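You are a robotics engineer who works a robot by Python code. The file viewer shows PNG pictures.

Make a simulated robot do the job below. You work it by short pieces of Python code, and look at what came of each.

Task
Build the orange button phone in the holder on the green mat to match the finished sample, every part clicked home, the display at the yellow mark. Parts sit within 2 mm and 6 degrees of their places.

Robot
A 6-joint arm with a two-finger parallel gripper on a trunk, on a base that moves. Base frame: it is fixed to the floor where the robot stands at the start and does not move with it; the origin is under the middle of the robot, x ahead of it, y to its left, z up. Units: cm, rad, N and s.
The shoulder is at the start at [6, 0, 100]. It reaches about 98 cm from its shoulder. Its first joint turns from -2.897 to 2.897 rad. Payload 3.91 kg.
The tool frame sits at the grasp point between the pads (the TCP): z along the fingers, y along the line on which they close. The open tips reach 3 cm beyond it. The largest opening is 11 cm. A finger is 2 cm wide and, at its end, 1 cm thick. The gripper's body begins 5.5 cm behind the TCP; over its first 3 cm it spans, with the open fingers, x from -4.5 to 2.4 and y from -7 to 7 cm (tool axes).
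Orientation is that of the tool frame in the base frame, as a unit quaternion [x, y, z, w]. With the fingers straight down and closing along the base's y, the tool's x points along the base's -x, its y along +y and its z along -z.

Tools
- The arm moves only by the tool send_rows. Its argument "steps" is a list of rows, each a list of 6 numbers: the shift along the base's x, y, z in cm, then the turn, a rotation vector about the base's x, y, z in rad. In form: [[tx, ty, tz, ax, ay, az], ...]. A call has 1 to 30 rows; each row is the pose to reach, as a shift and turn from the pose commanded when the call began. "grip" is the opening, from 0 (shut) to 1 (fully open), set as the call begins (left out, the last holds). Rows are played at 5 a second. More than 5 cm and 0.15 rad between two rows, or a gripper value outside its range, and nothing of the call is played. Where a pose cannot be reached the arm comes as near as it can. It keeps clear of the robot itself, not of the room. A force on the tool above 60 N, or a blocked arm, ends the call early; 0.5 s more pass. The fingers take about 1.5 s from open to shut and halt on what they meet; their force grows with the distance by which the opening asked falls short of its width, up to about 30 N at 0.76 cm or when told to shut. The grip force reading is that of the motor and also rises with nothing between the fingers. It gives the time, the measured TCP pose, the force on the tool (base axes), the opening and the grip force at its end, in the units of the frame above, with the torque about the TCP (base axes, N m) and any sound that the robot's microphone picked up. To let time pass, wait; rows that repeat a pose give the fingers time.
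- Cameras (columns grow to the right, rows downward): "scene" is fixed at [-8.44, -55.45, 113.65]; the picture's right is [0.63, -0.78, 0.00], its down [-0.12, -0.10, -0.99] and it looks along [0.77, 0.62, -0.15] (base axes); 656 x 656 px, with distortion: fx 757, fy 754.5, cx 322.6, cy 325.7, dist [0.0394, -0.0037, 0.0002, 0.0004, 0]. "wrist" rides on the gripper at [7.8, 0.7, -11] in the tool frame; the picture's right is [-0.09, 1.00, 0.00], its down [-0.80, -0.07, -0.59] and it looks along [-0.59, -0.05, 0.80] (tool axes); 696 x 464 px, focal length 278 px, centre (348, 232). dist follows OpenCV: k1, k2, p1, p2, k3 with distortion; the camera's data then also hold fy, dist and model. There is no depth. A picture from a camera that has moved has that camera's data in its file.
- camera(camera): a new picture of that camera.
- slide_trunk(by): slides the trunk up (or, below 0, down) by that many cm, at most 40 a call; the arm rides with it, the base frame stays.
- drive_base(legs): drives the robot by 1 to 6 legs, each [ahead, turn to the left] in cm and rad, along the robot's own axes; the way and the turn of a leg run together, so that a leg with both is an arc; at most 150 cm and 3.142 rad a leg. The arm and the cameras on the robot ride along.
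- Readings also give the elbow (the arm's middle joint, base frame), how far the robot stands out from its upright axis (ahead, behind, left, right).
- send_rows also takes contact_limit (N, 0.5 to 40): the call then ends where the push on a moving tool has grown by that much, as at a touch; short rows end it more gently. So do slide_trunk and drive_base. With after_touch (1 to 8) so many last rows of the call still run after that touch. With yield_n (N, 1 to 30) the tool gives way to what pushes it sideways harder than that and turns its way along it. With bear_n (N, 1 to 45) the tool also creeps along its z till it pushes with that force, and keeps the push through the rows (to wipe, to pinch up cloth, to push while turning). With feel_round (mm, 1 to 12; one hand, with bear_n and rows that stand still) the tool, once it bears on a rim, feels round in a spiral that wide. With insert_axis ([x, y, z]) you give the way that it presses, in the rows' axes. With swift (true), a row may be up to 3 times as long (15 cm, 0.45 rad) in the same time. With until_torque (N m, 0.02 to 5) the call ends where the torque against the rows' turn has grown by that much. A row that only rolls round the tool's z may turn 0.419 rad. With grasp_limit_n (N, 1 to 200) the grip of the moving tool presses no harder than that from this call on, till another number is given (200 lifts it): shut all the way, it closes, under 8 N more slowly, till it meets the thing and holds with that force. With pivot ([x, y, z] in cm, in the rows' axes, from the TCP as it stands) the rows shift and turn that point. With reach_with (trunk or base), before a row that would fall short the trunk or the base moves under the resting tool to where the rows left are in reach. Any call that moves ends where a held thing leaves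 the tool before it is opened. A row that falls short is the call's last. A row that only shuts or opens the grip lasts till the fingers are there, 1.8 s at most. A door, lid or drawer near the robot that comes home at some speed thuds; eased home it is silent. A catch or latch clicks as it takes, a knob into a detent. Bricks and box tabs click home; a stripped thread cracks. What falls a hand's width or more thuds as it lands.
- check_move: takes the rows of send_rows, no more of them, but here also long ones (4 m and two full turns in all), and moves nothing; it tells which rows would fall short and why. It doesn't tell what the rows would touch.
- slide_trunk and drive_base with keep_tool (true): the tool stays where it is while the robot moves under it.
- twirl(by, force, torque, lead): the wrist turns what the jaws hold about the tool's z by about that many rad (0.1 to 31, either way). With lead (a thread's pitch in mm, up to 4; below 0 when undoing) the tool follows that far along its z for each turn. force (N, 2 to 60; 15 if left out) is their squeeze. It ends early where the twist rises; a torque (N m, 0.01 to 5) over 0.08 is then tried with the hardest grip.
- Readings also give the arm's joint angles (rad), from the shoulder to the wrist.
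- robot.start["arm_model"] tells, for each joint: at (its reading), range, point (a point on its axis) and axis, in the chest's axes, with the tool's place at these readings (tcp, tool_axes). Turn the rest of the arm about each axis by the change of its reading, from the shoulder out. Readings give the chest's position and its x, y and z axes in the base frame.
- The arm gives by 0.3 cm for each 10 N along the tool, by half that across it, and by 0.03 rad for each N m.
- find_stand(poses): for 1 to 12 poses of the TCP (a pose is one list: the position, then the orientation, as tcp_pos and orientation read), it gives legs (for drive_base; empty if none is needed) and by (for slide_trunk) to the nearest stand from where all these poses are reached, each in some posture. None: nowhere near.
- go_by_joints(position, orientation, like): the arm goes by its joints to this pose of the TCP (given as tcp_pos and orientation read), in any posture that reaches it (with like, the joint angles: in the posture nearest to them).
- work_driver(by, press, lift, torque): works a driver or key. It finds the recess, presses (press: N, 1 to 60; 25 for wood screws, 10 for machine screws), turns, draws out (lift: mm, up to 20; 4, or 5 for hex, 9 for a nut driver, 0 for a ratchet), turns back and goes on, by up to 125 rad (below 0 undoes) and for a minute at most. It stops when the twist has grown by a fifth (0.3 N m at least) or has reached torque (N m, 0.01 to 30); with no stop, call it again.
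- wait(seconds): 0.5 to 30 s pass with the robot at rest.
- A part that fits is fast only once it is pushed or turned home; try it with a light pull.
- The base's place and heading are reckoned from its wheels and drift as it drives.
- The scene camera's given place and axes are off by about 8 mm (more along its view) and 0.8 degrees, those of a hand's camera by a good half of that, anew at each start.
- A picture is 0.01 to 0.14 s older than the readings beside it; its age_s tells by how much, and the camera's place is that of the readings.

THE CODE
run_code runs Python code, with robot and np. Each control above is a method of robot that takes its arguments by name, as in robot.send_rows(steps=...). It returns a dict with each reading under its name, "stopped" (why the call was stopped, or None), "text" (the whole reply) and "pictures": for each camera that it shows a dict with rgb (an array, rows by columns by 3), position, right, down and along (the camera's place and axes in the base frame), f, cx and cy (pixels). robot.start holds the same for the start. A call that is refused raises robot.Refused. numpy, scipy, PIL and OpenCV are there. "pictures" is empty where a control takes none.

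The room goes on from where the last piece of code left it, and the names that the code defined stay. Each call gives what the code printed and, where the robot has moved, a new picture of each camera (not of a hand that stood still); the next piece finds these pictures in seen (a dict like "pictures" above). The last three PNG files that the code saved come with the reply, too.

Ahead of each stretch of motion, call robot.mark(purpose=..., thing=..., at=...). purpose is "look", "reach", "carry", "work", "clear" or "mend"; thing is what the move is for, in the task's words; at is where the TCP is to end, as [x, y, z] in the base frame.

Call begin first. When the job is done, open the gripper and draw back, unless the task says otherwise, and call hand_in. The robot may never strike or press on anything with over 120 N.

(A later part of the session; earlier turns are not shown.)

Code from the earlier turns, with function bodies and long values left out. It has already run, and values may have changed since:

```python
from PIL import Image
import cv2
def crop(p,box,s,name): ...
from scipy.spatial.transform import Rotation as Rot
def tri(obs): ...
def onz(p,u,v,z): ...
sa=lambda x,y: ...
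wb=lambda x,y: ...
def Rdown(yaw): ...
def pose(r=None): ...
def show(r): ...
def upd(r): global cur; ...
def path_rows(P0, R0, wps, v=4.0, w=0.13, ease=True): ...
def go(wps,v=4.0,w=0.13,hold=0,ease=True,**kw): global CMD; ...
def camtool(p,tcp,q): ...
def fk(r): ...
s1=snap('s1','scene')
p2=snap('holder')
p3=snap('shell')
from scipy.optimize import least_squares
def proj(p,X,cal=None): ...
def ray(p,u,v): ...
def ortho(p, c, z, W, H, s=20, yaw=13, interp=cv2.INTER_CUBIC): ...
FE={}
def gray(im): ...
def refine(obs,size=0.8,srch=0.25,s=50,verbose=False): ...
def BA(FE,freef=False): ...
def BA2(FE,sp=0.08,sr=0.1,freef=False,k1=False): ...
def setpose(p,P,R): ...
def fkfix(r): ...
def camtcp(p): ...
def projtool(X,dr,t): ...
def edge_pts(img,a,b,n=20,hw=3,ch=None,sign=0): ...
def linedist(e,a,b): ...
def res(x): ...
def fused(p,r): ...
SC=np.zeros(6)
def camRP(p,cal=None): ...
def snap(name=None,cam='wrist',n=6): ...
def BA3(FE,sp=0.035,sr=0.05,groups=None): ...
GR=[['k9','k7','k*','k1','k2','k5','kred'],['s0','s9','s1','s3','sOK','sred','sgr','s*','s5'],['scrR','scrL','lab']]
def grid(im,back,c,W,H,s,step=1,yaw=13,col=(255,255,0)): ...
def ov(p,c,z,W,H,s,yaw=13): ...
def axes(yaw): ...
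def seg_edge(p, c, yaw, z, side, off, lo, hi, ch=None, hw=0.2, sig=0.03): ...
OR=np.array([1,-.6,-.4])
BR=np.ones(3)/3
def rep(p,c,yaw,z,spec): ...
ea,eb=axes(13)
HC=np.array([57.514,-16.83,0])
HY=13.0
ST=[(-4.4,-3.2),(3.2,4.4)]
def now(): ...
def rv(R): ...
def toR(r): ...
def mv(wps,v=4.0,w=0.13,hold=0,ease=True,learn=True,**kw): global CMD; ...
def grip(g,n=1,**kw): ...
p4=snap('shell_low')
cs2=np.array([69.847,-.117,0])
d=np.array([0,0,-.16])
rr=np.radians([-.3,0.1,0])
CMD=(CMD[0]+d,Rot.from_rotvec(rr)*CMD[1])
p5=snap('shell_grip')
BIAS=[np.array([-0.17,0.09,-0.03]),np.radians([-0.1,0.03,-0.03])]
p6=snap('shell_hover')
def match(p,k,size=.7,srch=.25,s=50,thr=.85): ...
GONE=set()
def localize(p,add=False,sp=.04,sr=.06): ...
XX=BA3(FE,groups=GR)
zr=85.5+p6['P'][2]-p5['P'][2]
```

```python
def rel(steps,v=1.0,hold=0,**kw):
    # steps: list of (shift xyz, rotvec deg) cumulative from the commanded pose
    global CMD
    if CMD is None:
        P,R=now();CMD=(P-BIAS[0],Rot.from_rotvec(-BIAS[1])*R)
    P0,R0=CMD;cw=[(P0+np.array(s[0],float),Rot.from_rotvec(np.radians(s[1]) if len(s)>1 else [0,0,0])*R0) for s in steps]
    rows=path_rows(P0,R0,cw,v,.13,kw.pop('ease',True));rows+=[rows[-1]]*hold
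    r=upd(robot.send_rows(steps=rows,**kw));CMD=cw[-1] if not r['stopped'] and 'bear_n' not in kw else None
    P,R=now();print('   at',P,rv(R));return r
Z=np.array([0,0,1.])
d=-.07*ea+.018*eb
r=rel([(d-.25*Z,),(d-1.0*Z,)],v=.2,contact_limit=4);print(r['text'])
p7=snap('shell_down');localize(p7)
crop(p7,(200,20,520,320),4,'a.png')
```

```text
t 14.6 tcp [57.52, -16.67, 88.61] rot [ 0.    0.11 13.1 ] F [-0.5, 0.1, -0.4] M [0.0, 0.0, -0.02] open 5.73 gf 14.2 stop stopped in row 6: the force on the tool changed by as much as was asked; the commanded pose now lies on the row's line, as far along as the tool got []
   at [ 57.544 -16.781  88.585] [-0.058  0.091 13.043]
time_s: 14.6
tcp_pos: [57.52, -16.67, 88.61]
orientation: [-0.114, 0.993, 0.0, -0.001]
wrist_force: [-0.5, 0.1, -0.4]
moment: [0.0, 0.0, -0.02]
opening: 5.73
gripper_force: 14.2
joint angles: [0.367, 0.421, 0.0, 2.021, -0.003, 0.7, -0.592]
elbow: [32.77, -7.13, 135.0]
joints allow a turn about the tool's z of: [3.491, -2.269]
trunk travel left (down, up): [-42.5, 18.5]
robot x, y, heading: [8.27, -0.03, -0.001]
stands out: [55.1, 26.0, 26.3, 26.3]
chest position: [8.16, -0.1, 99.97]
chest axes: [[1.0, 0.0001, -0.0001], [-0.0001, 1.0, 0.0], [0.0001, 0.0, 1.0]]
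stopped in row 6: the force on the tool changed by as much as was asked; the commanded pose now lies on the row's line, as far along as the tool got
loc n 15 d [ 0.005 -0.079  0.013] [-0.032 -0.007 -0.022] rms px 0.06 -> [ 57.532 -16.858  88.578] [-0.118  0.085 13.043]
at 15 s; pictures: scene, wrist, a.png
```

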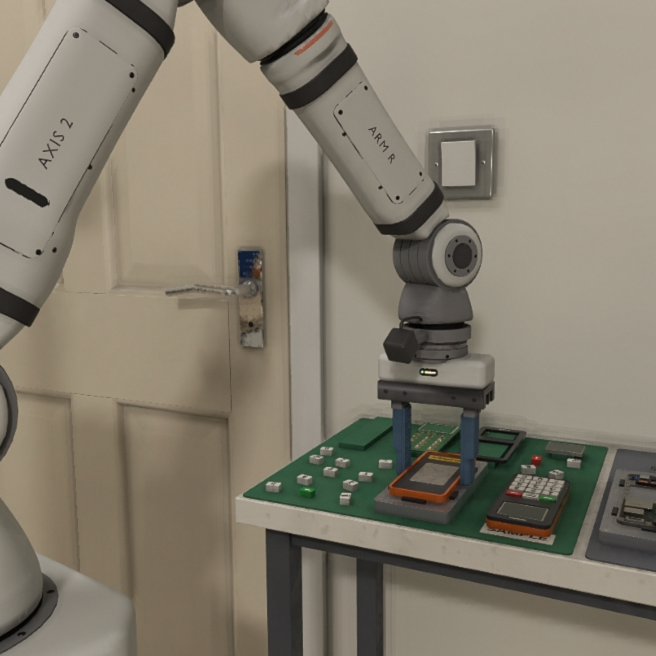

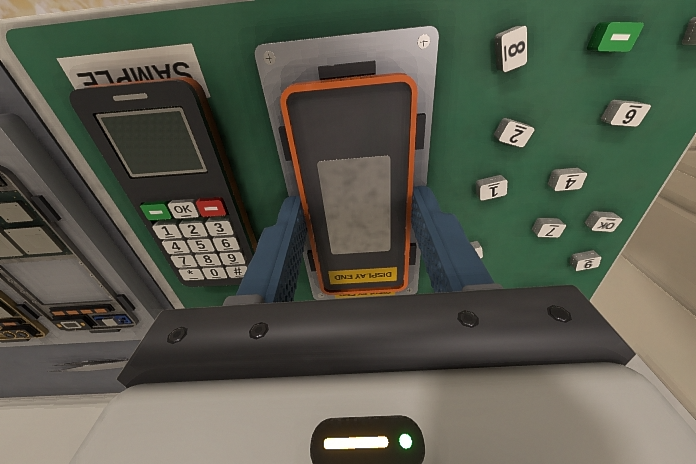

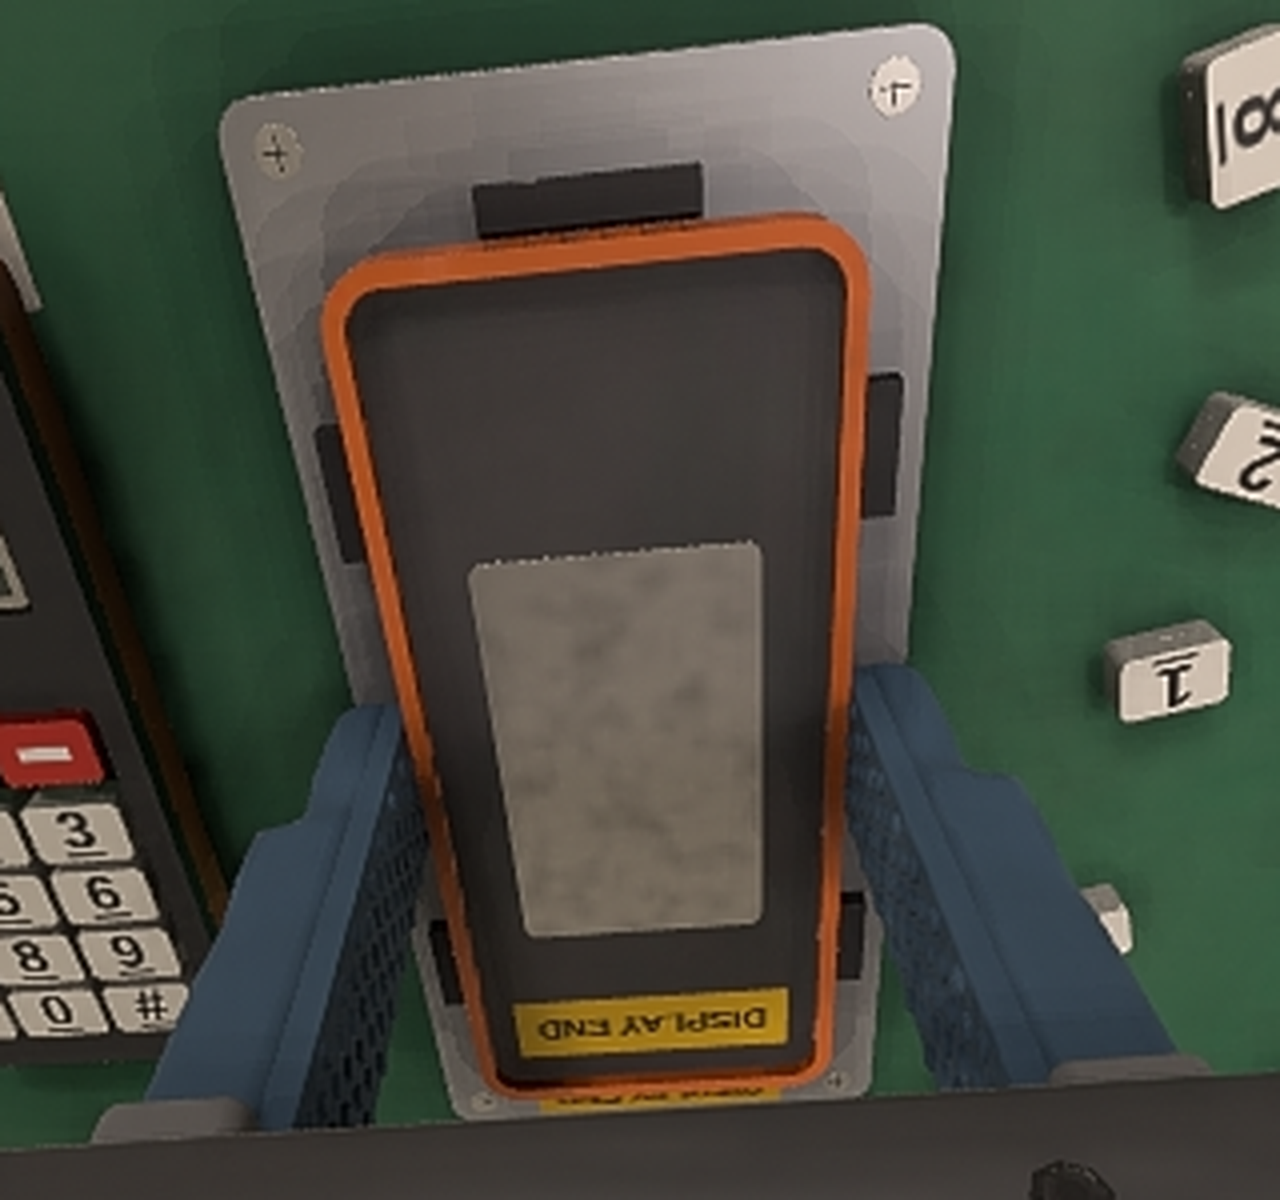

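```python
s7=snap('s7','scene');crop(s7,(370,440,500,530),10,'a.png')
crop(s1,(370,440,500,530),10,'b.png')
zr=85.5+p7['P'][2]-p5['P'][2];print(zr)
def shellrep(p,zr):
    rep(p,HC,HY,zr,[('L',2.9,[(-5.3,-2.7),(2.7,5.3)],-OR,.25),('R',2.9,[(-5.3,-2.7),(2.7,5.3)],-OR,.25),('F',6.4,[(-2,0),(0,2)],-OR,.3),('N',6.1,[(-2,0),(0,2)],OR,.3),('N',6.4,[(-2,-1.3),(-1,1),(1.3,2)],-OR,.3)])
    rep(p,HC,HY,zr-.25,[('F',3,[(-1.5,1.5)],-BR,.3),('N',3,[(-1.5,1.5)],-BR,.3)]);
shellrep(p7,zr)
```

```text
86.19543142400865
L 2.9 [2.87 2.87]
R 2.9 [2.94 2.93]
F 6.4 [6.43  6.435]
N 6.1 [6.115 6.115]
N 6.4 [6.44  6.445 6.43 ]
F 3 [3.035]
N 3 [2.975]
at 15 s; pictures: a.png, b.png
```

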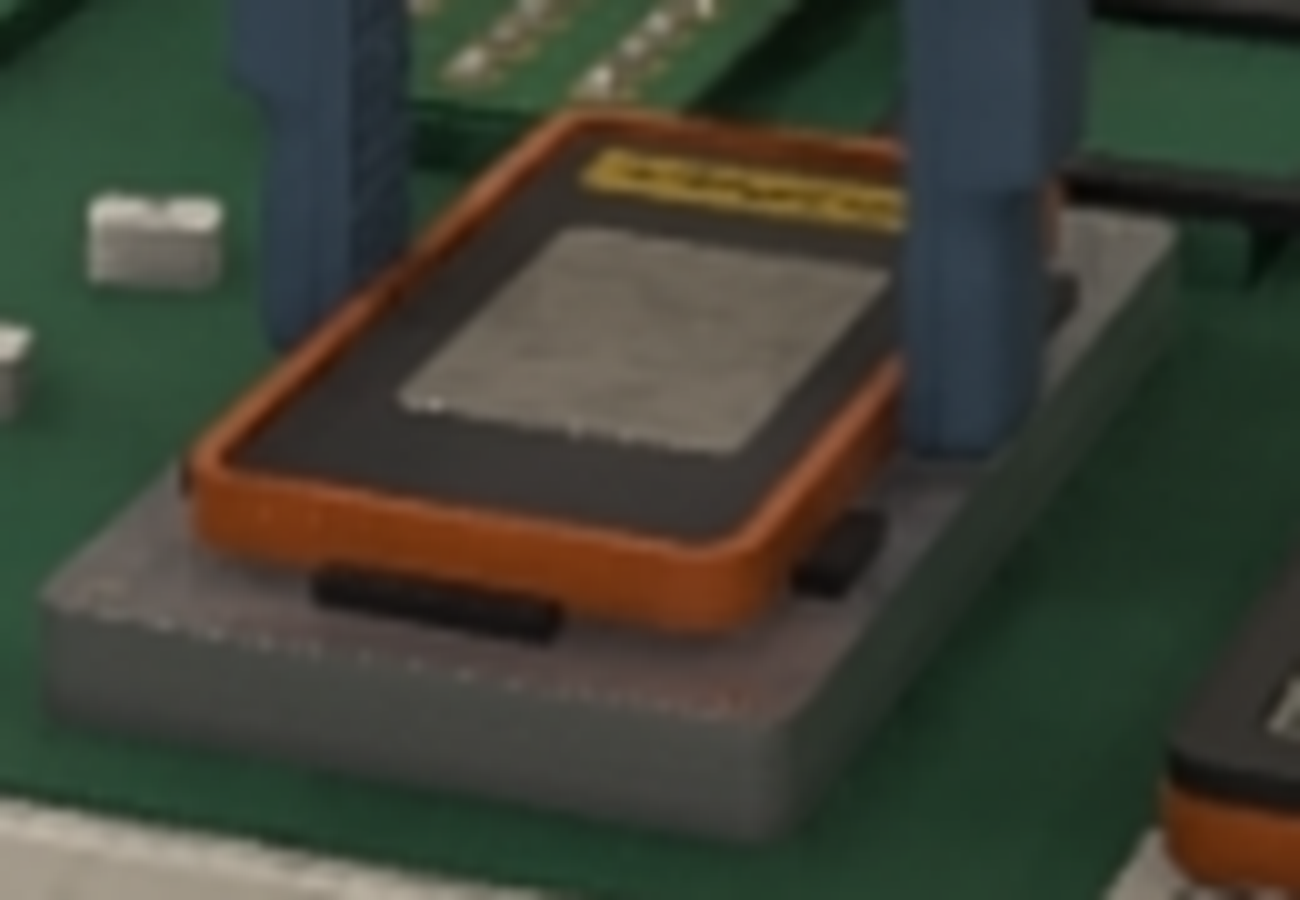

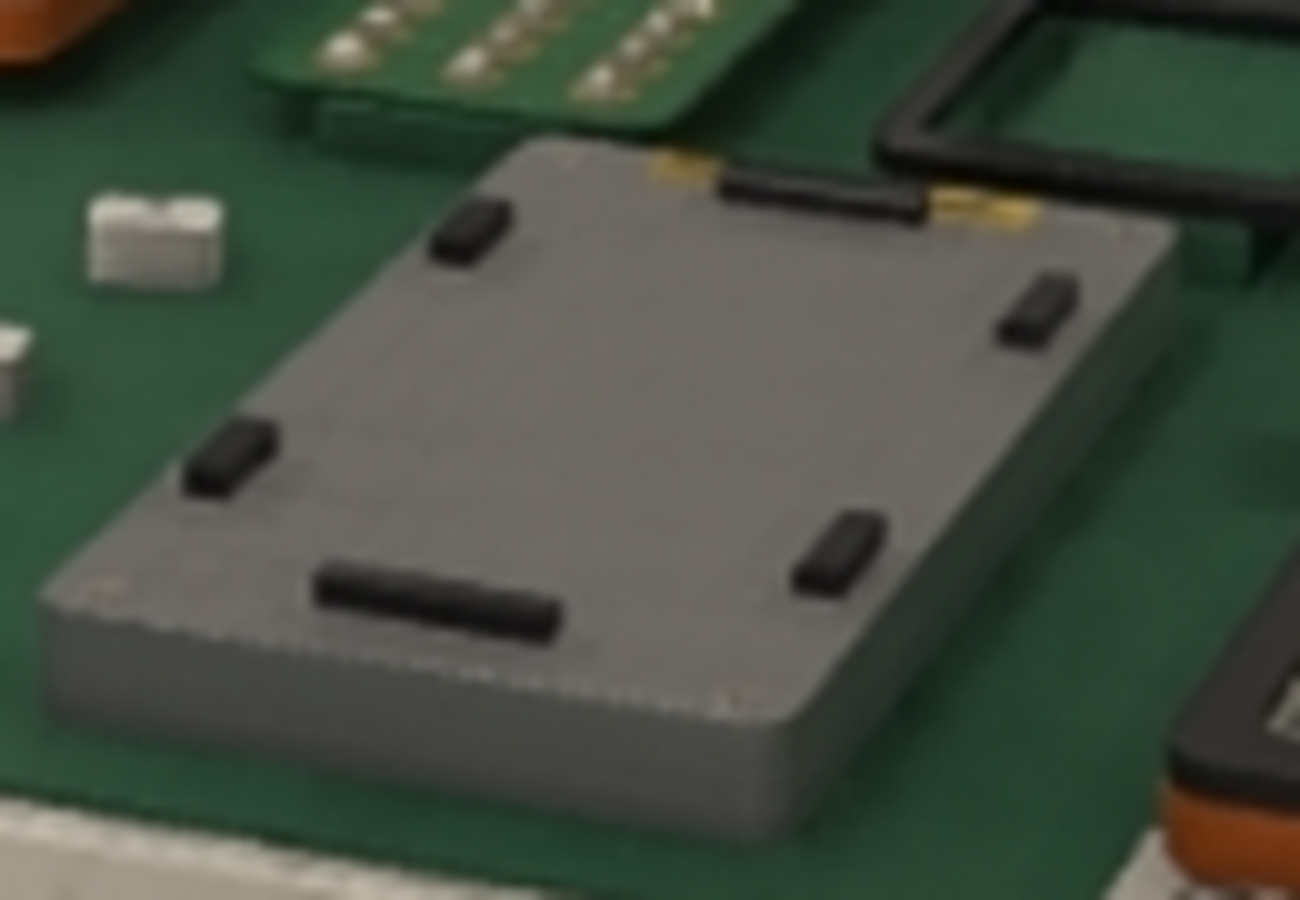

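```python
robot.mark(purpose='work',thing='orange back shell',at=[57.52,-16.83,88.35])
r=rel([(.02*eb-.55*Z,)],v=.1,contact_limit=12,hold=2);print(r['text'])
p8=snap('shell_down2');localize(p8);zr=85.5+p8['P'][2]-p5['P'][2];print(zr);shellrep(p8,zr)
s8=snap('s8','scene');crop(s8,(370,440,500,530),10,'a.png')
```

```text
t 16.7 tcp [57.48, -16.79, 88.45] rot [-0.11 -0.11 12.97] F [-0.4, 5.4, 8.3] M [0.07, 0.01, -0.03] open 5.73 gf 14.1 stop None []
   at [ 57.552 -16.899  88.439] [-0.061 -0.085 12.993]
time_s: 16.7
tcp_pos: [57.48, -16.79, 88.45]
orientation: [-0.113, 0.994, -0.001, 0.001]
wrist_force: [-0.4, 5.4, 8.3]
mean force: [-0.55, 4.63, 7.86]
moment: [0.07, 0.01, -0.03]
opening: 5.73
gripper_force: 14.1
joint angles: [0.37, 0.424, 0.0, 2.021, 0.0, 0.695, -0.597]
elbow: [32.83, -7.11, 135.13]
joints allow a turn about the tool's z of: [3.491, -2.269]
trunk travel left (down, up): [-42.5, 18.5]
robot x, y, heading: [8.26, -0.03, -0.001]
stands out: [55.1, 26.0, 26.3, 26.3]
chest position: [8.0, 0.05, 99.95]
chest axes: [[1.0, 0.0001, 0.0004], [-0.0001, 1.0, -0.0006], [-0.0004, 0.0006, 1.0]]
loc n 16 d [-0.051  0.017  0.06 ] [-0.005  0.02   0.019] rms px 0.23 -> [ 57.506 -16.869  88.473] [-0.059 -0.065 13.01 ]
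86.09045397278645
L 2.9 [2.87  2.875]
R 2.9 [2.935 2.935]
F 6.4 [6.43 6.44]
N 6.1 [6.14 6.14]
N 6.4 [6.465 6.45  6.45 ]
F 3 [3.02]
N 3 [3.]
at 17 s; pictures: scene, wrist, a.png
```

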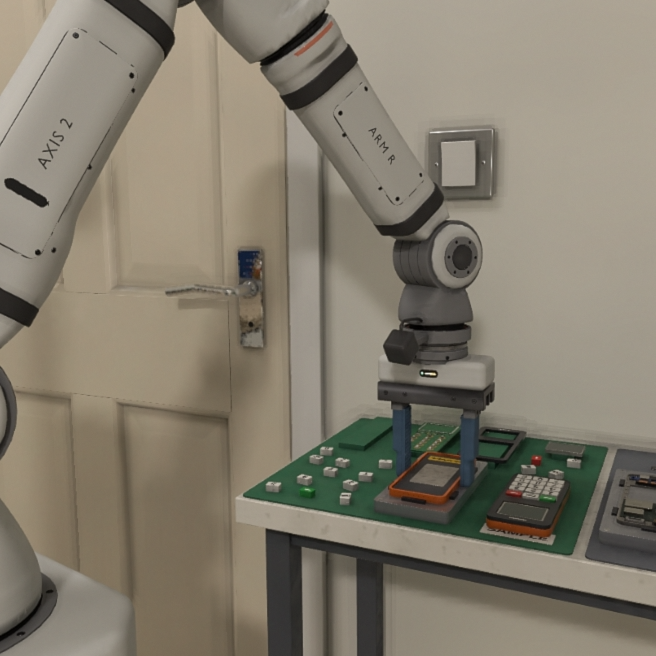

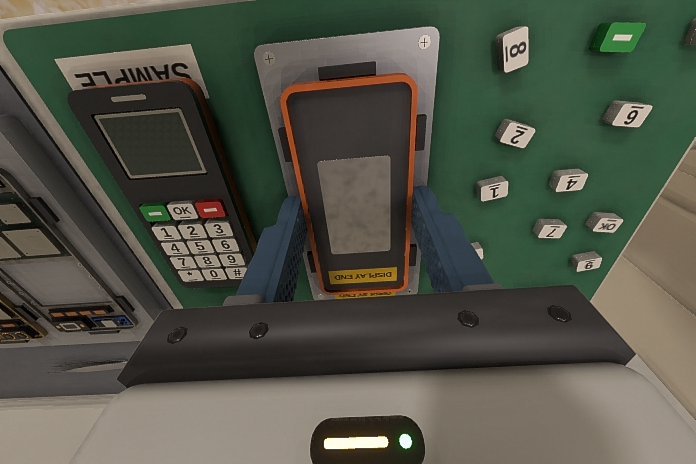

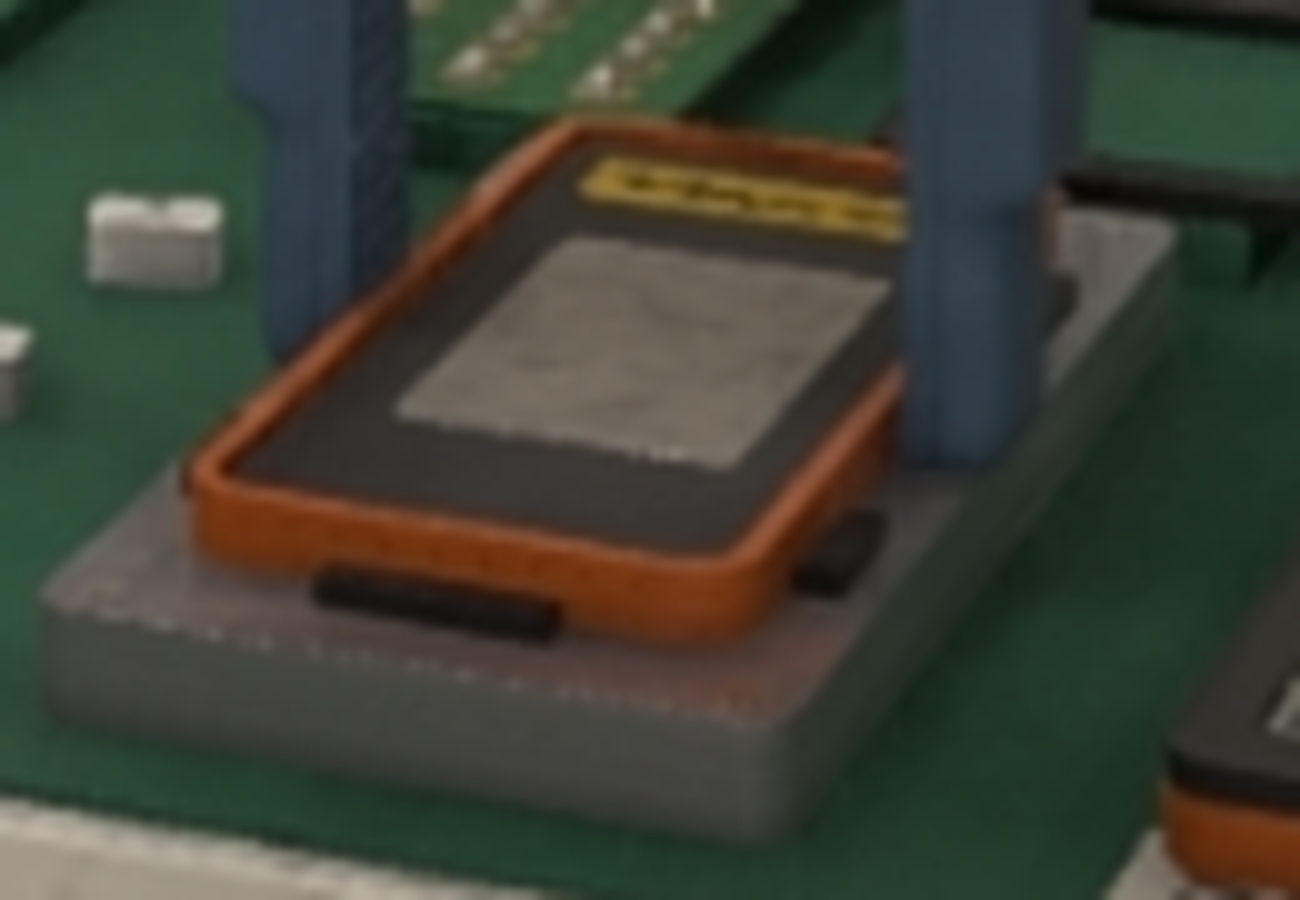

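```python
r=rel([(.2*eb-.55*Z,)],v=.1,contact_limit=14,hold=2);print(r['text'])
p9=snap('shell_down3');localize(p9);zr=85.5+p9['P'][2]-p5['P'][2];print(zr);shellrep(p9,zr)
s9=snap('s9','scene');crop(s9,(370,440,500,530),10,'a.png')
```

```text
t 18.7 tcp [57.54, -16.8, 88.49] rot [ 0.11 -0.11 13.1 ] F [-1.5, 2.9, 2.0] M [0.06, 0.06, -0.03] open 5.73 gf 14.3 stop stopped in row 7: the force on the tool changed by as much as was asked; the commanded pose now lies on the row's line, as far along as the tool got []
   at [ 57.593 -16.822  88.488] [ 0.11  -0.002 13.13 ]
time_s: 18.7
tcp_pos: [57.54, -16.8, 88.49]
orientation: [-0.114, 0.993, 0.001, 0.001]
wrist_force: [-1.5, 2.9, 2.0]
moment: [0.06, 0.06, -0.03]
opening: 5.73
gripper_force: 14.3
joint angles: [0.368, 0.424, 0.0, 2.019, 0.002, 0.7, -0.599]
elbow: [32.83, -7.11, 135.13]
joints allow a turn about the tool's z of: [3.491, -2.269]
trunk travel left (down, up): [-42.5, 18.5]
robot x, y, heading: [8.27, -0.03, -0.001]
stands out: [55.2, 26.0, 26.3, 26.3]
chest position: [8.03, 0.02, 99.93]
chest axes: [[1.0, 0.0001, 0.0001], [-0.0001, 1.0, -0.0003], [-0.0001, 0.0003, 1.0]]
stopped in row 7: the force on the tool changed by as much as was asked; the commanded pose now lies on the row's line, as far along as the tool got
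loc n 15 d [-0.028 -0.046  0.001] [-0.023 -0.005 -0.043] rms px 0.06 -> [ 57.564 -16.86   88.51 ] [ 0.098 -0.015 13.06 ]
86.12811994713441
L 2.9 [2.87 2.87]
R 2.9 [2.935 2.93 ]
F 6.4 [6.45 6.46]
N 6.1 [6.075 6.075]
N 6.4 [6.4   6.385 6.39 ]
F 3 [3.065]
N 3 [2.94]
at 19 s; pictures: scene, wrist, a.png
```

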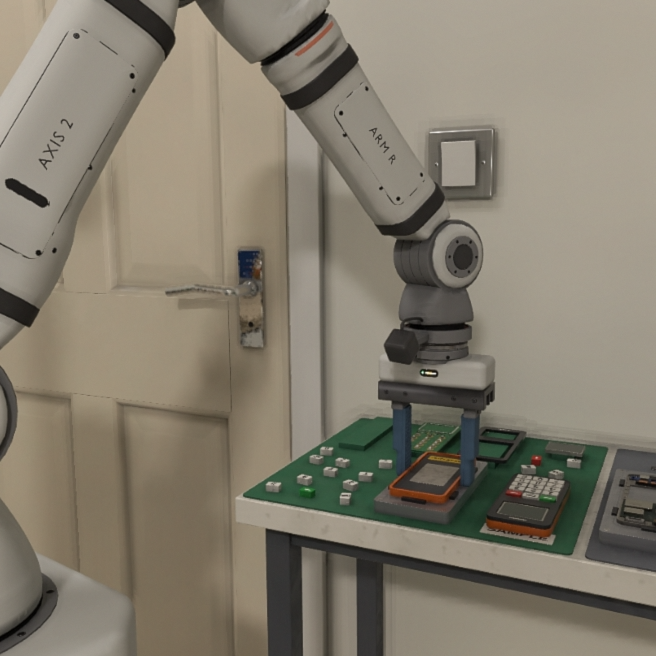

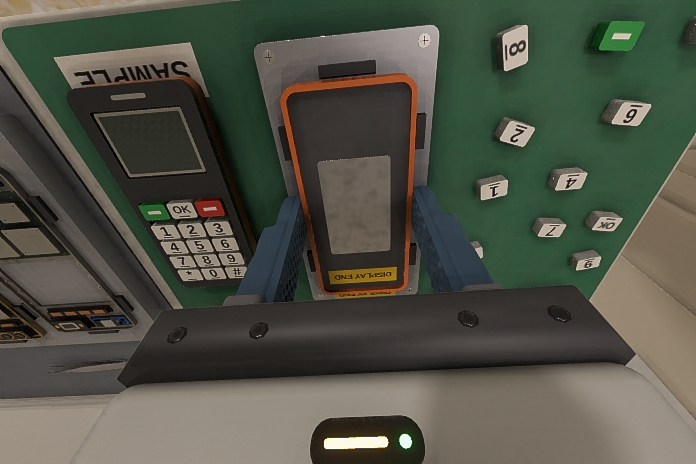

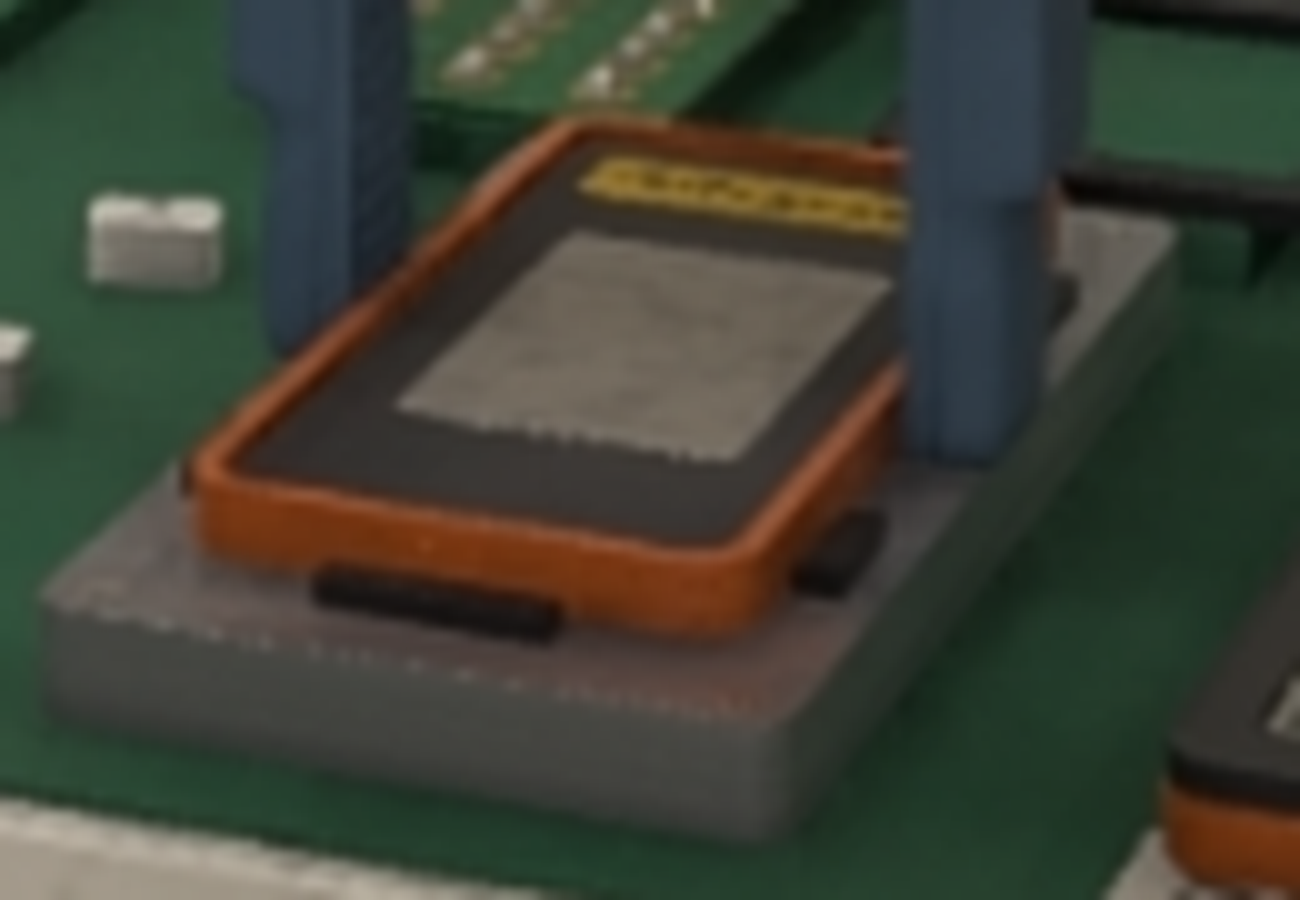

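```python
robot.mark(purpose='clear',thing='orange back shell',at=[57.55,-16.8,88.6])
r=rel([(.06*eb+.1*Z,)],v=.1,hold=2,grip=0.6)
p10=snap('shell_rel');localize(p10);shellrep(p10,86.09)
s10=snap('s10','scene');crop(s10,(370,440,500,530),10,'a.png')
```

```text
t 20.0 tcp [57.55, -16.71, 88.37] rot [ 0.11 -0.11 13.1 ] F [-1.4, 0.5, 0.8] M [-0.03, 0.0, 0.0] open 6.53 gf 0.0 stop None []
   at [ 57.624 -16.701  88.415] [ 0.073 -0.073 13.09 ]
loc n 16 d [-0.016 -0.01   0.019] [-0.013 -0.02  -0.041] rms px 0.83 -> [ 57.597 -16.728  88.422] [ 0.06  -0.057 13.046]
L 2.9 [2.89 2.89]
R 2.9 [2.935 2.935]
F 6.4 [6.515 6.515]
N 6.1 [6.07 6.07]
N 6.4 [6.4  6.38 6.39]
F 3 [3.105]
N 3 [2.925]
at 20 s; pictures: scene, wrist, a.png
```

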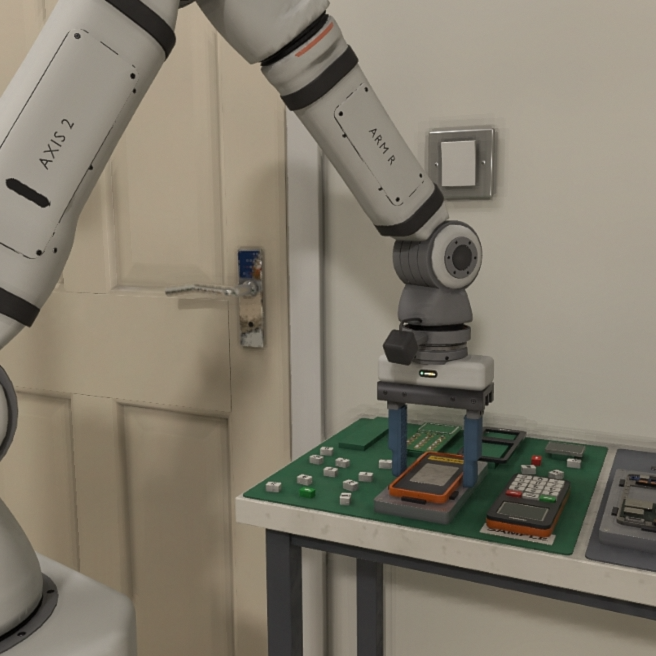

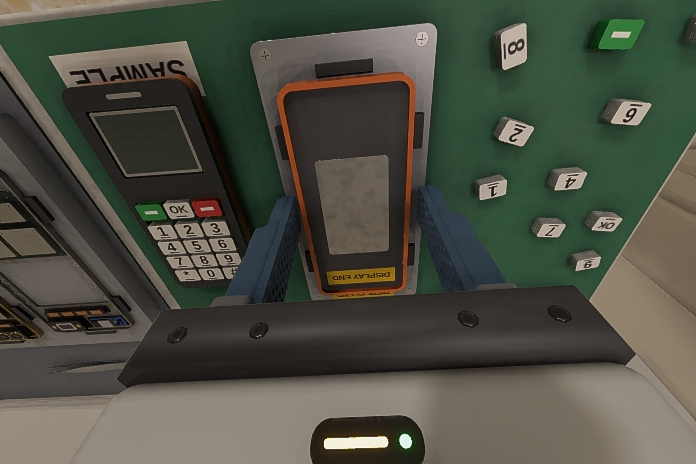

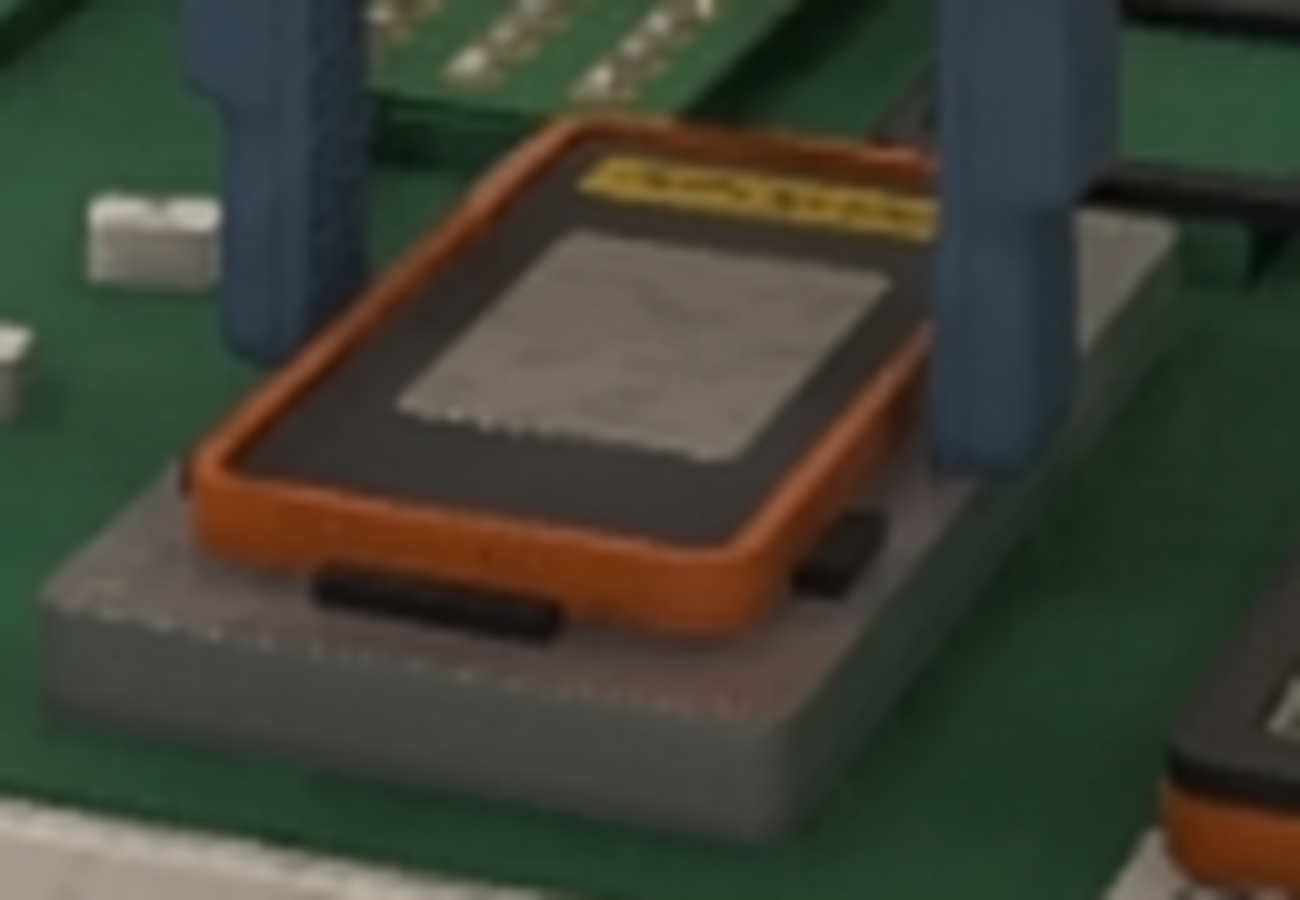

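```python
def H(a,b,z): return HC+a*ea+b*eb+z*Z
rep(p6,HC,HY,85.27,[('L',3.8,[(-7.5,-5.5),(-2.5,-1.5)],-BR,.25),('R',3.8,[(-7.5,-5.5),(-2.5,-1.5)],-BR,.25),('N',8.1,[(-2,0),(0,2)],-BR,.4)])
rep(p2,HC,HY,85.27,[('F',7.9,[(-3,-2.4),(2.4,3)],-BR,.4)])
c10=lambda x,y:(370+x/10-.5,440+y/10-.5)
SP=[(H(-6.65,0,85.43),c10(437,601)),(H(6.68,0,85.43),c10(822,196)),(H(-3.82,3.18,85.43),c10(230,458)),(H(-3.82,-3.18,85.43),c10(840,554)),(H(3.84,3.18,85.43),c10(471,232)),(H(3.84,-3.18,85.43),c10(1038,311))]
c35=lambda x,y:(230+x/3.5-.5,390+y/3.5-.5)
SP+=[(XX['sred'],c35(993,359)),(XX['sgr'],c35(1111,377)),(XX['kred'],c35(1072,235)),(XX['spk'],c35(1007,450)),(XX['k9'],c35(338,204)),(XX['k2'],c35(421,320))]
def res(x):
    SC[:]=x;return np.r_[(proj(s1,np.array([a for a,b in SP]))-np.array([b for a,b in SP])).ravel()/.3,x[:3]/.014,x[3:]/.8]
s=least_squares(res,np.zeros(6),loss='soft_l1');print(np.degrees(s.x[:3]),s.x[3:],(res(s.x)[:-6]*.3).round(1))
def draw(p,box,sc,polys,name=None):
    im=np.array(Image.fromarray(p['rgb']).crop(box).resize(((box[2]-box[0])*sc,(box[3]-box[1])*sc),Image.LANCZOS))
    for pts,col in polys:
        uv=(proj(p,np.array(pts))-box[:2]+.5)*sc-.5
        cv2.polylines(im,[np.round(uv*16).astype(np.int32)],True,col,1,cv2.LINE_AA,4)
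    if name: Image.fromarray(im).save(name)
    return im
def rrect(c,yaw,L,W,r,z):
    A,B=axes(yaw);out=[]
    for k,(sa_,sb_) in enumerate([(1,1),(-1,1),(-1,-1),(1,-1)]):
        for t in np.linspace(0,np.pi/2,6)+k*np.pi/2:
            out.append(np.array([c[0],c[1],z])+(sa_*(L/2-r)+r*np.cos(t))*A+(sb_*(W/2-r)+r*np.sin(t))*B)
    return out
csh=H(.04,-.025,0)
draw(s10,(370,440,500,530),10,[(rrect(csh,13,12.8,5.8,.7,86.11),(255,255,0)),(rrect(csh,13,12.8,5.8,.7,85.27),(0,255,255)),(rrect(H(0,0,0),13,16.0,7.6,.4,85.27),(255,0,255))],'a.png')
crop(s10,(470,465,590,555),10,'b.png')
```

```text
L 3.8 [3.79  3.795]
R 3.8 [3.795 3.795]
N 8.1 [7.86  7.855]
F 7.9 [7.94 7.94]
[0.128 0.043 0.642] [-0.729 -0.058 -0.232] [-0.1 -0.  -0.1 -0.4 -0.1 -0.1 -0.2 -0.2 -0.1 -0.2 -0.2 -0.   0.1 -0.2  0.  -0.   0.   0.5  0.1  1.1  0.1  0.   0.4  1. ]
at 20 s; pictures: a.png, b.png
```

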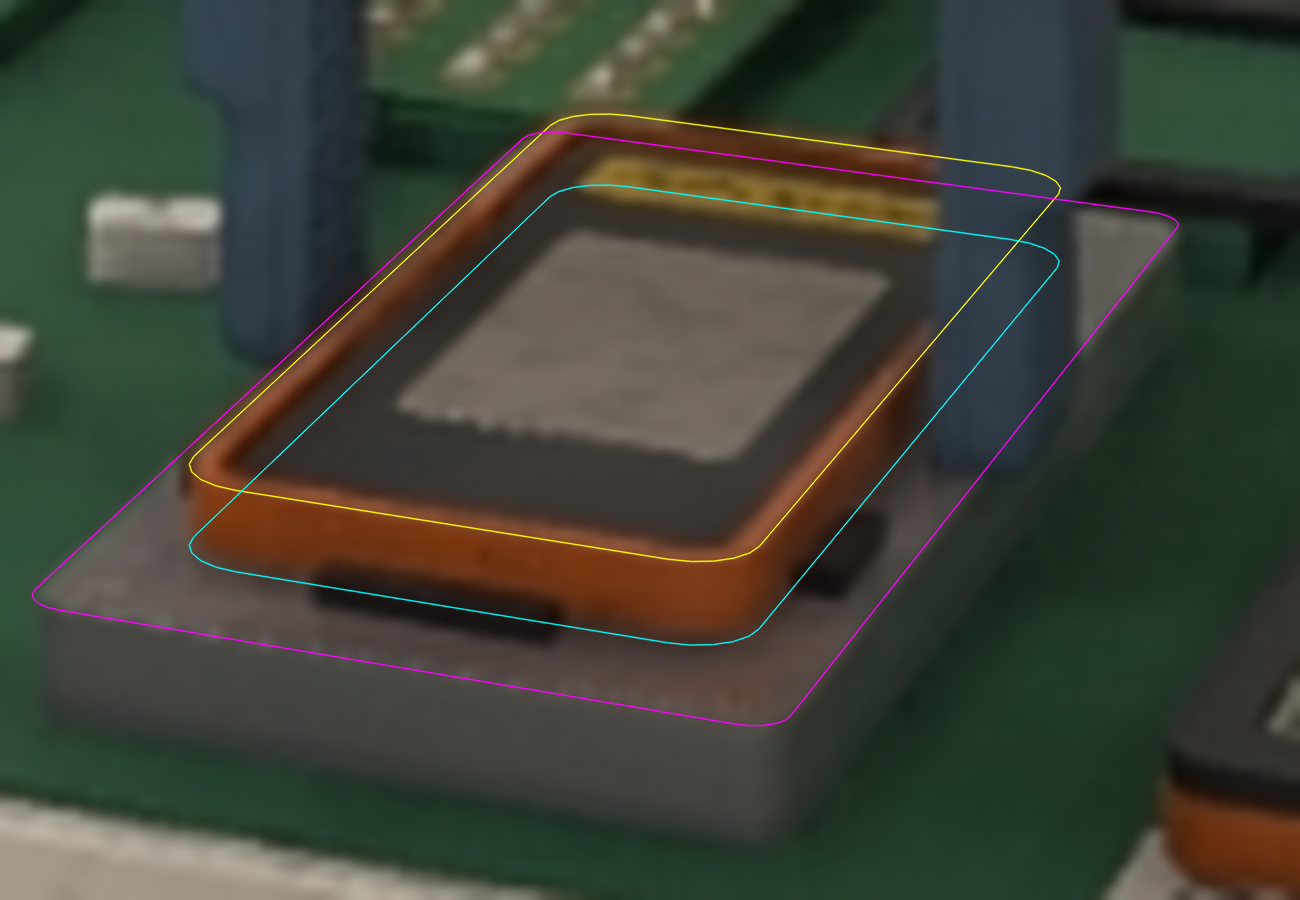

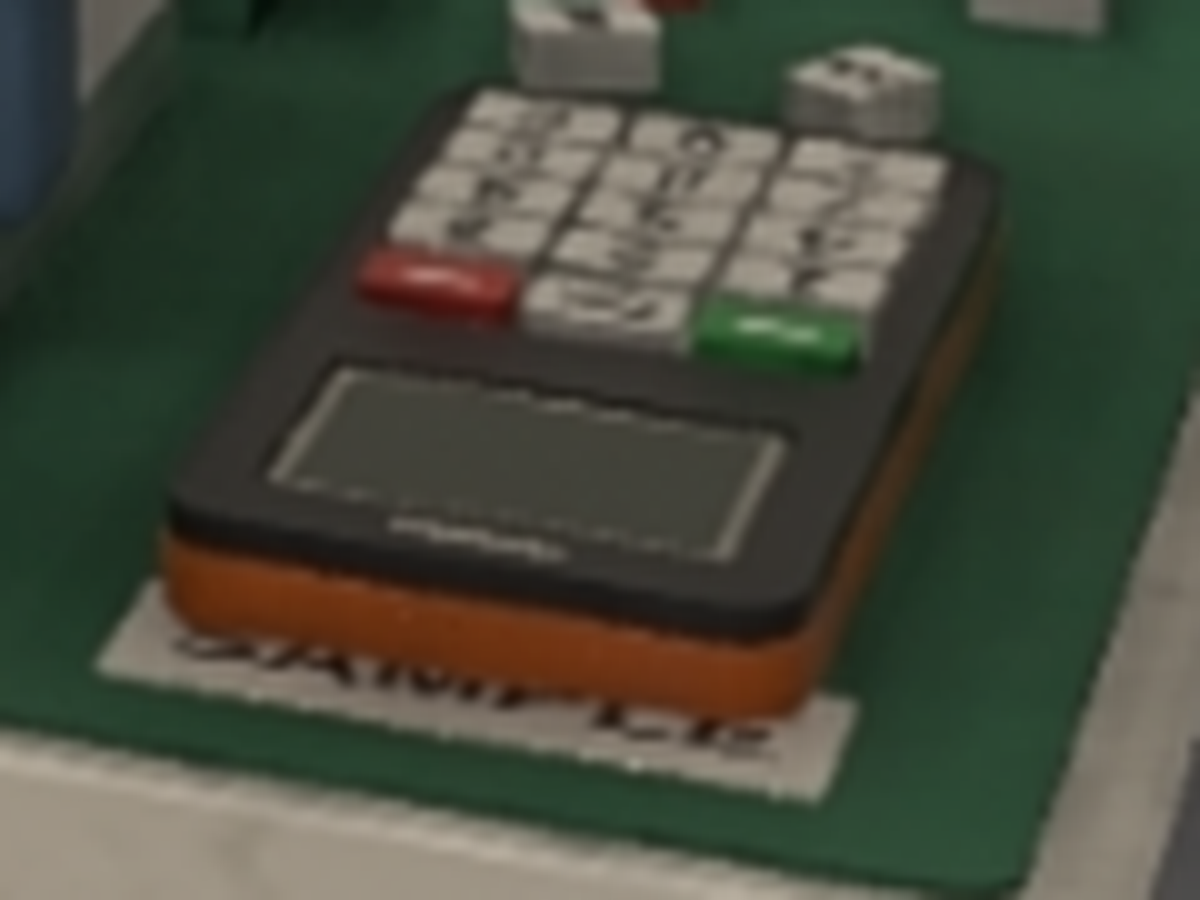

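```python
HC=H(.04,0,0);print(HC)
cp=np.array([70.3,-8.2,0])
Image.fromarray(np.hstack([ov(p,cp,84.88,7,14,70) for p in (p2,p3,p5)])).save('a.png')
crop(p5,(110,85,290,295),6,'b.png')
crop(s10,(390,415,470,465),14,'c.png')
```

```text
[ 57.553 -16.821   0.   ]
at 20 s; pictures: a.png, b.png, c.png
```

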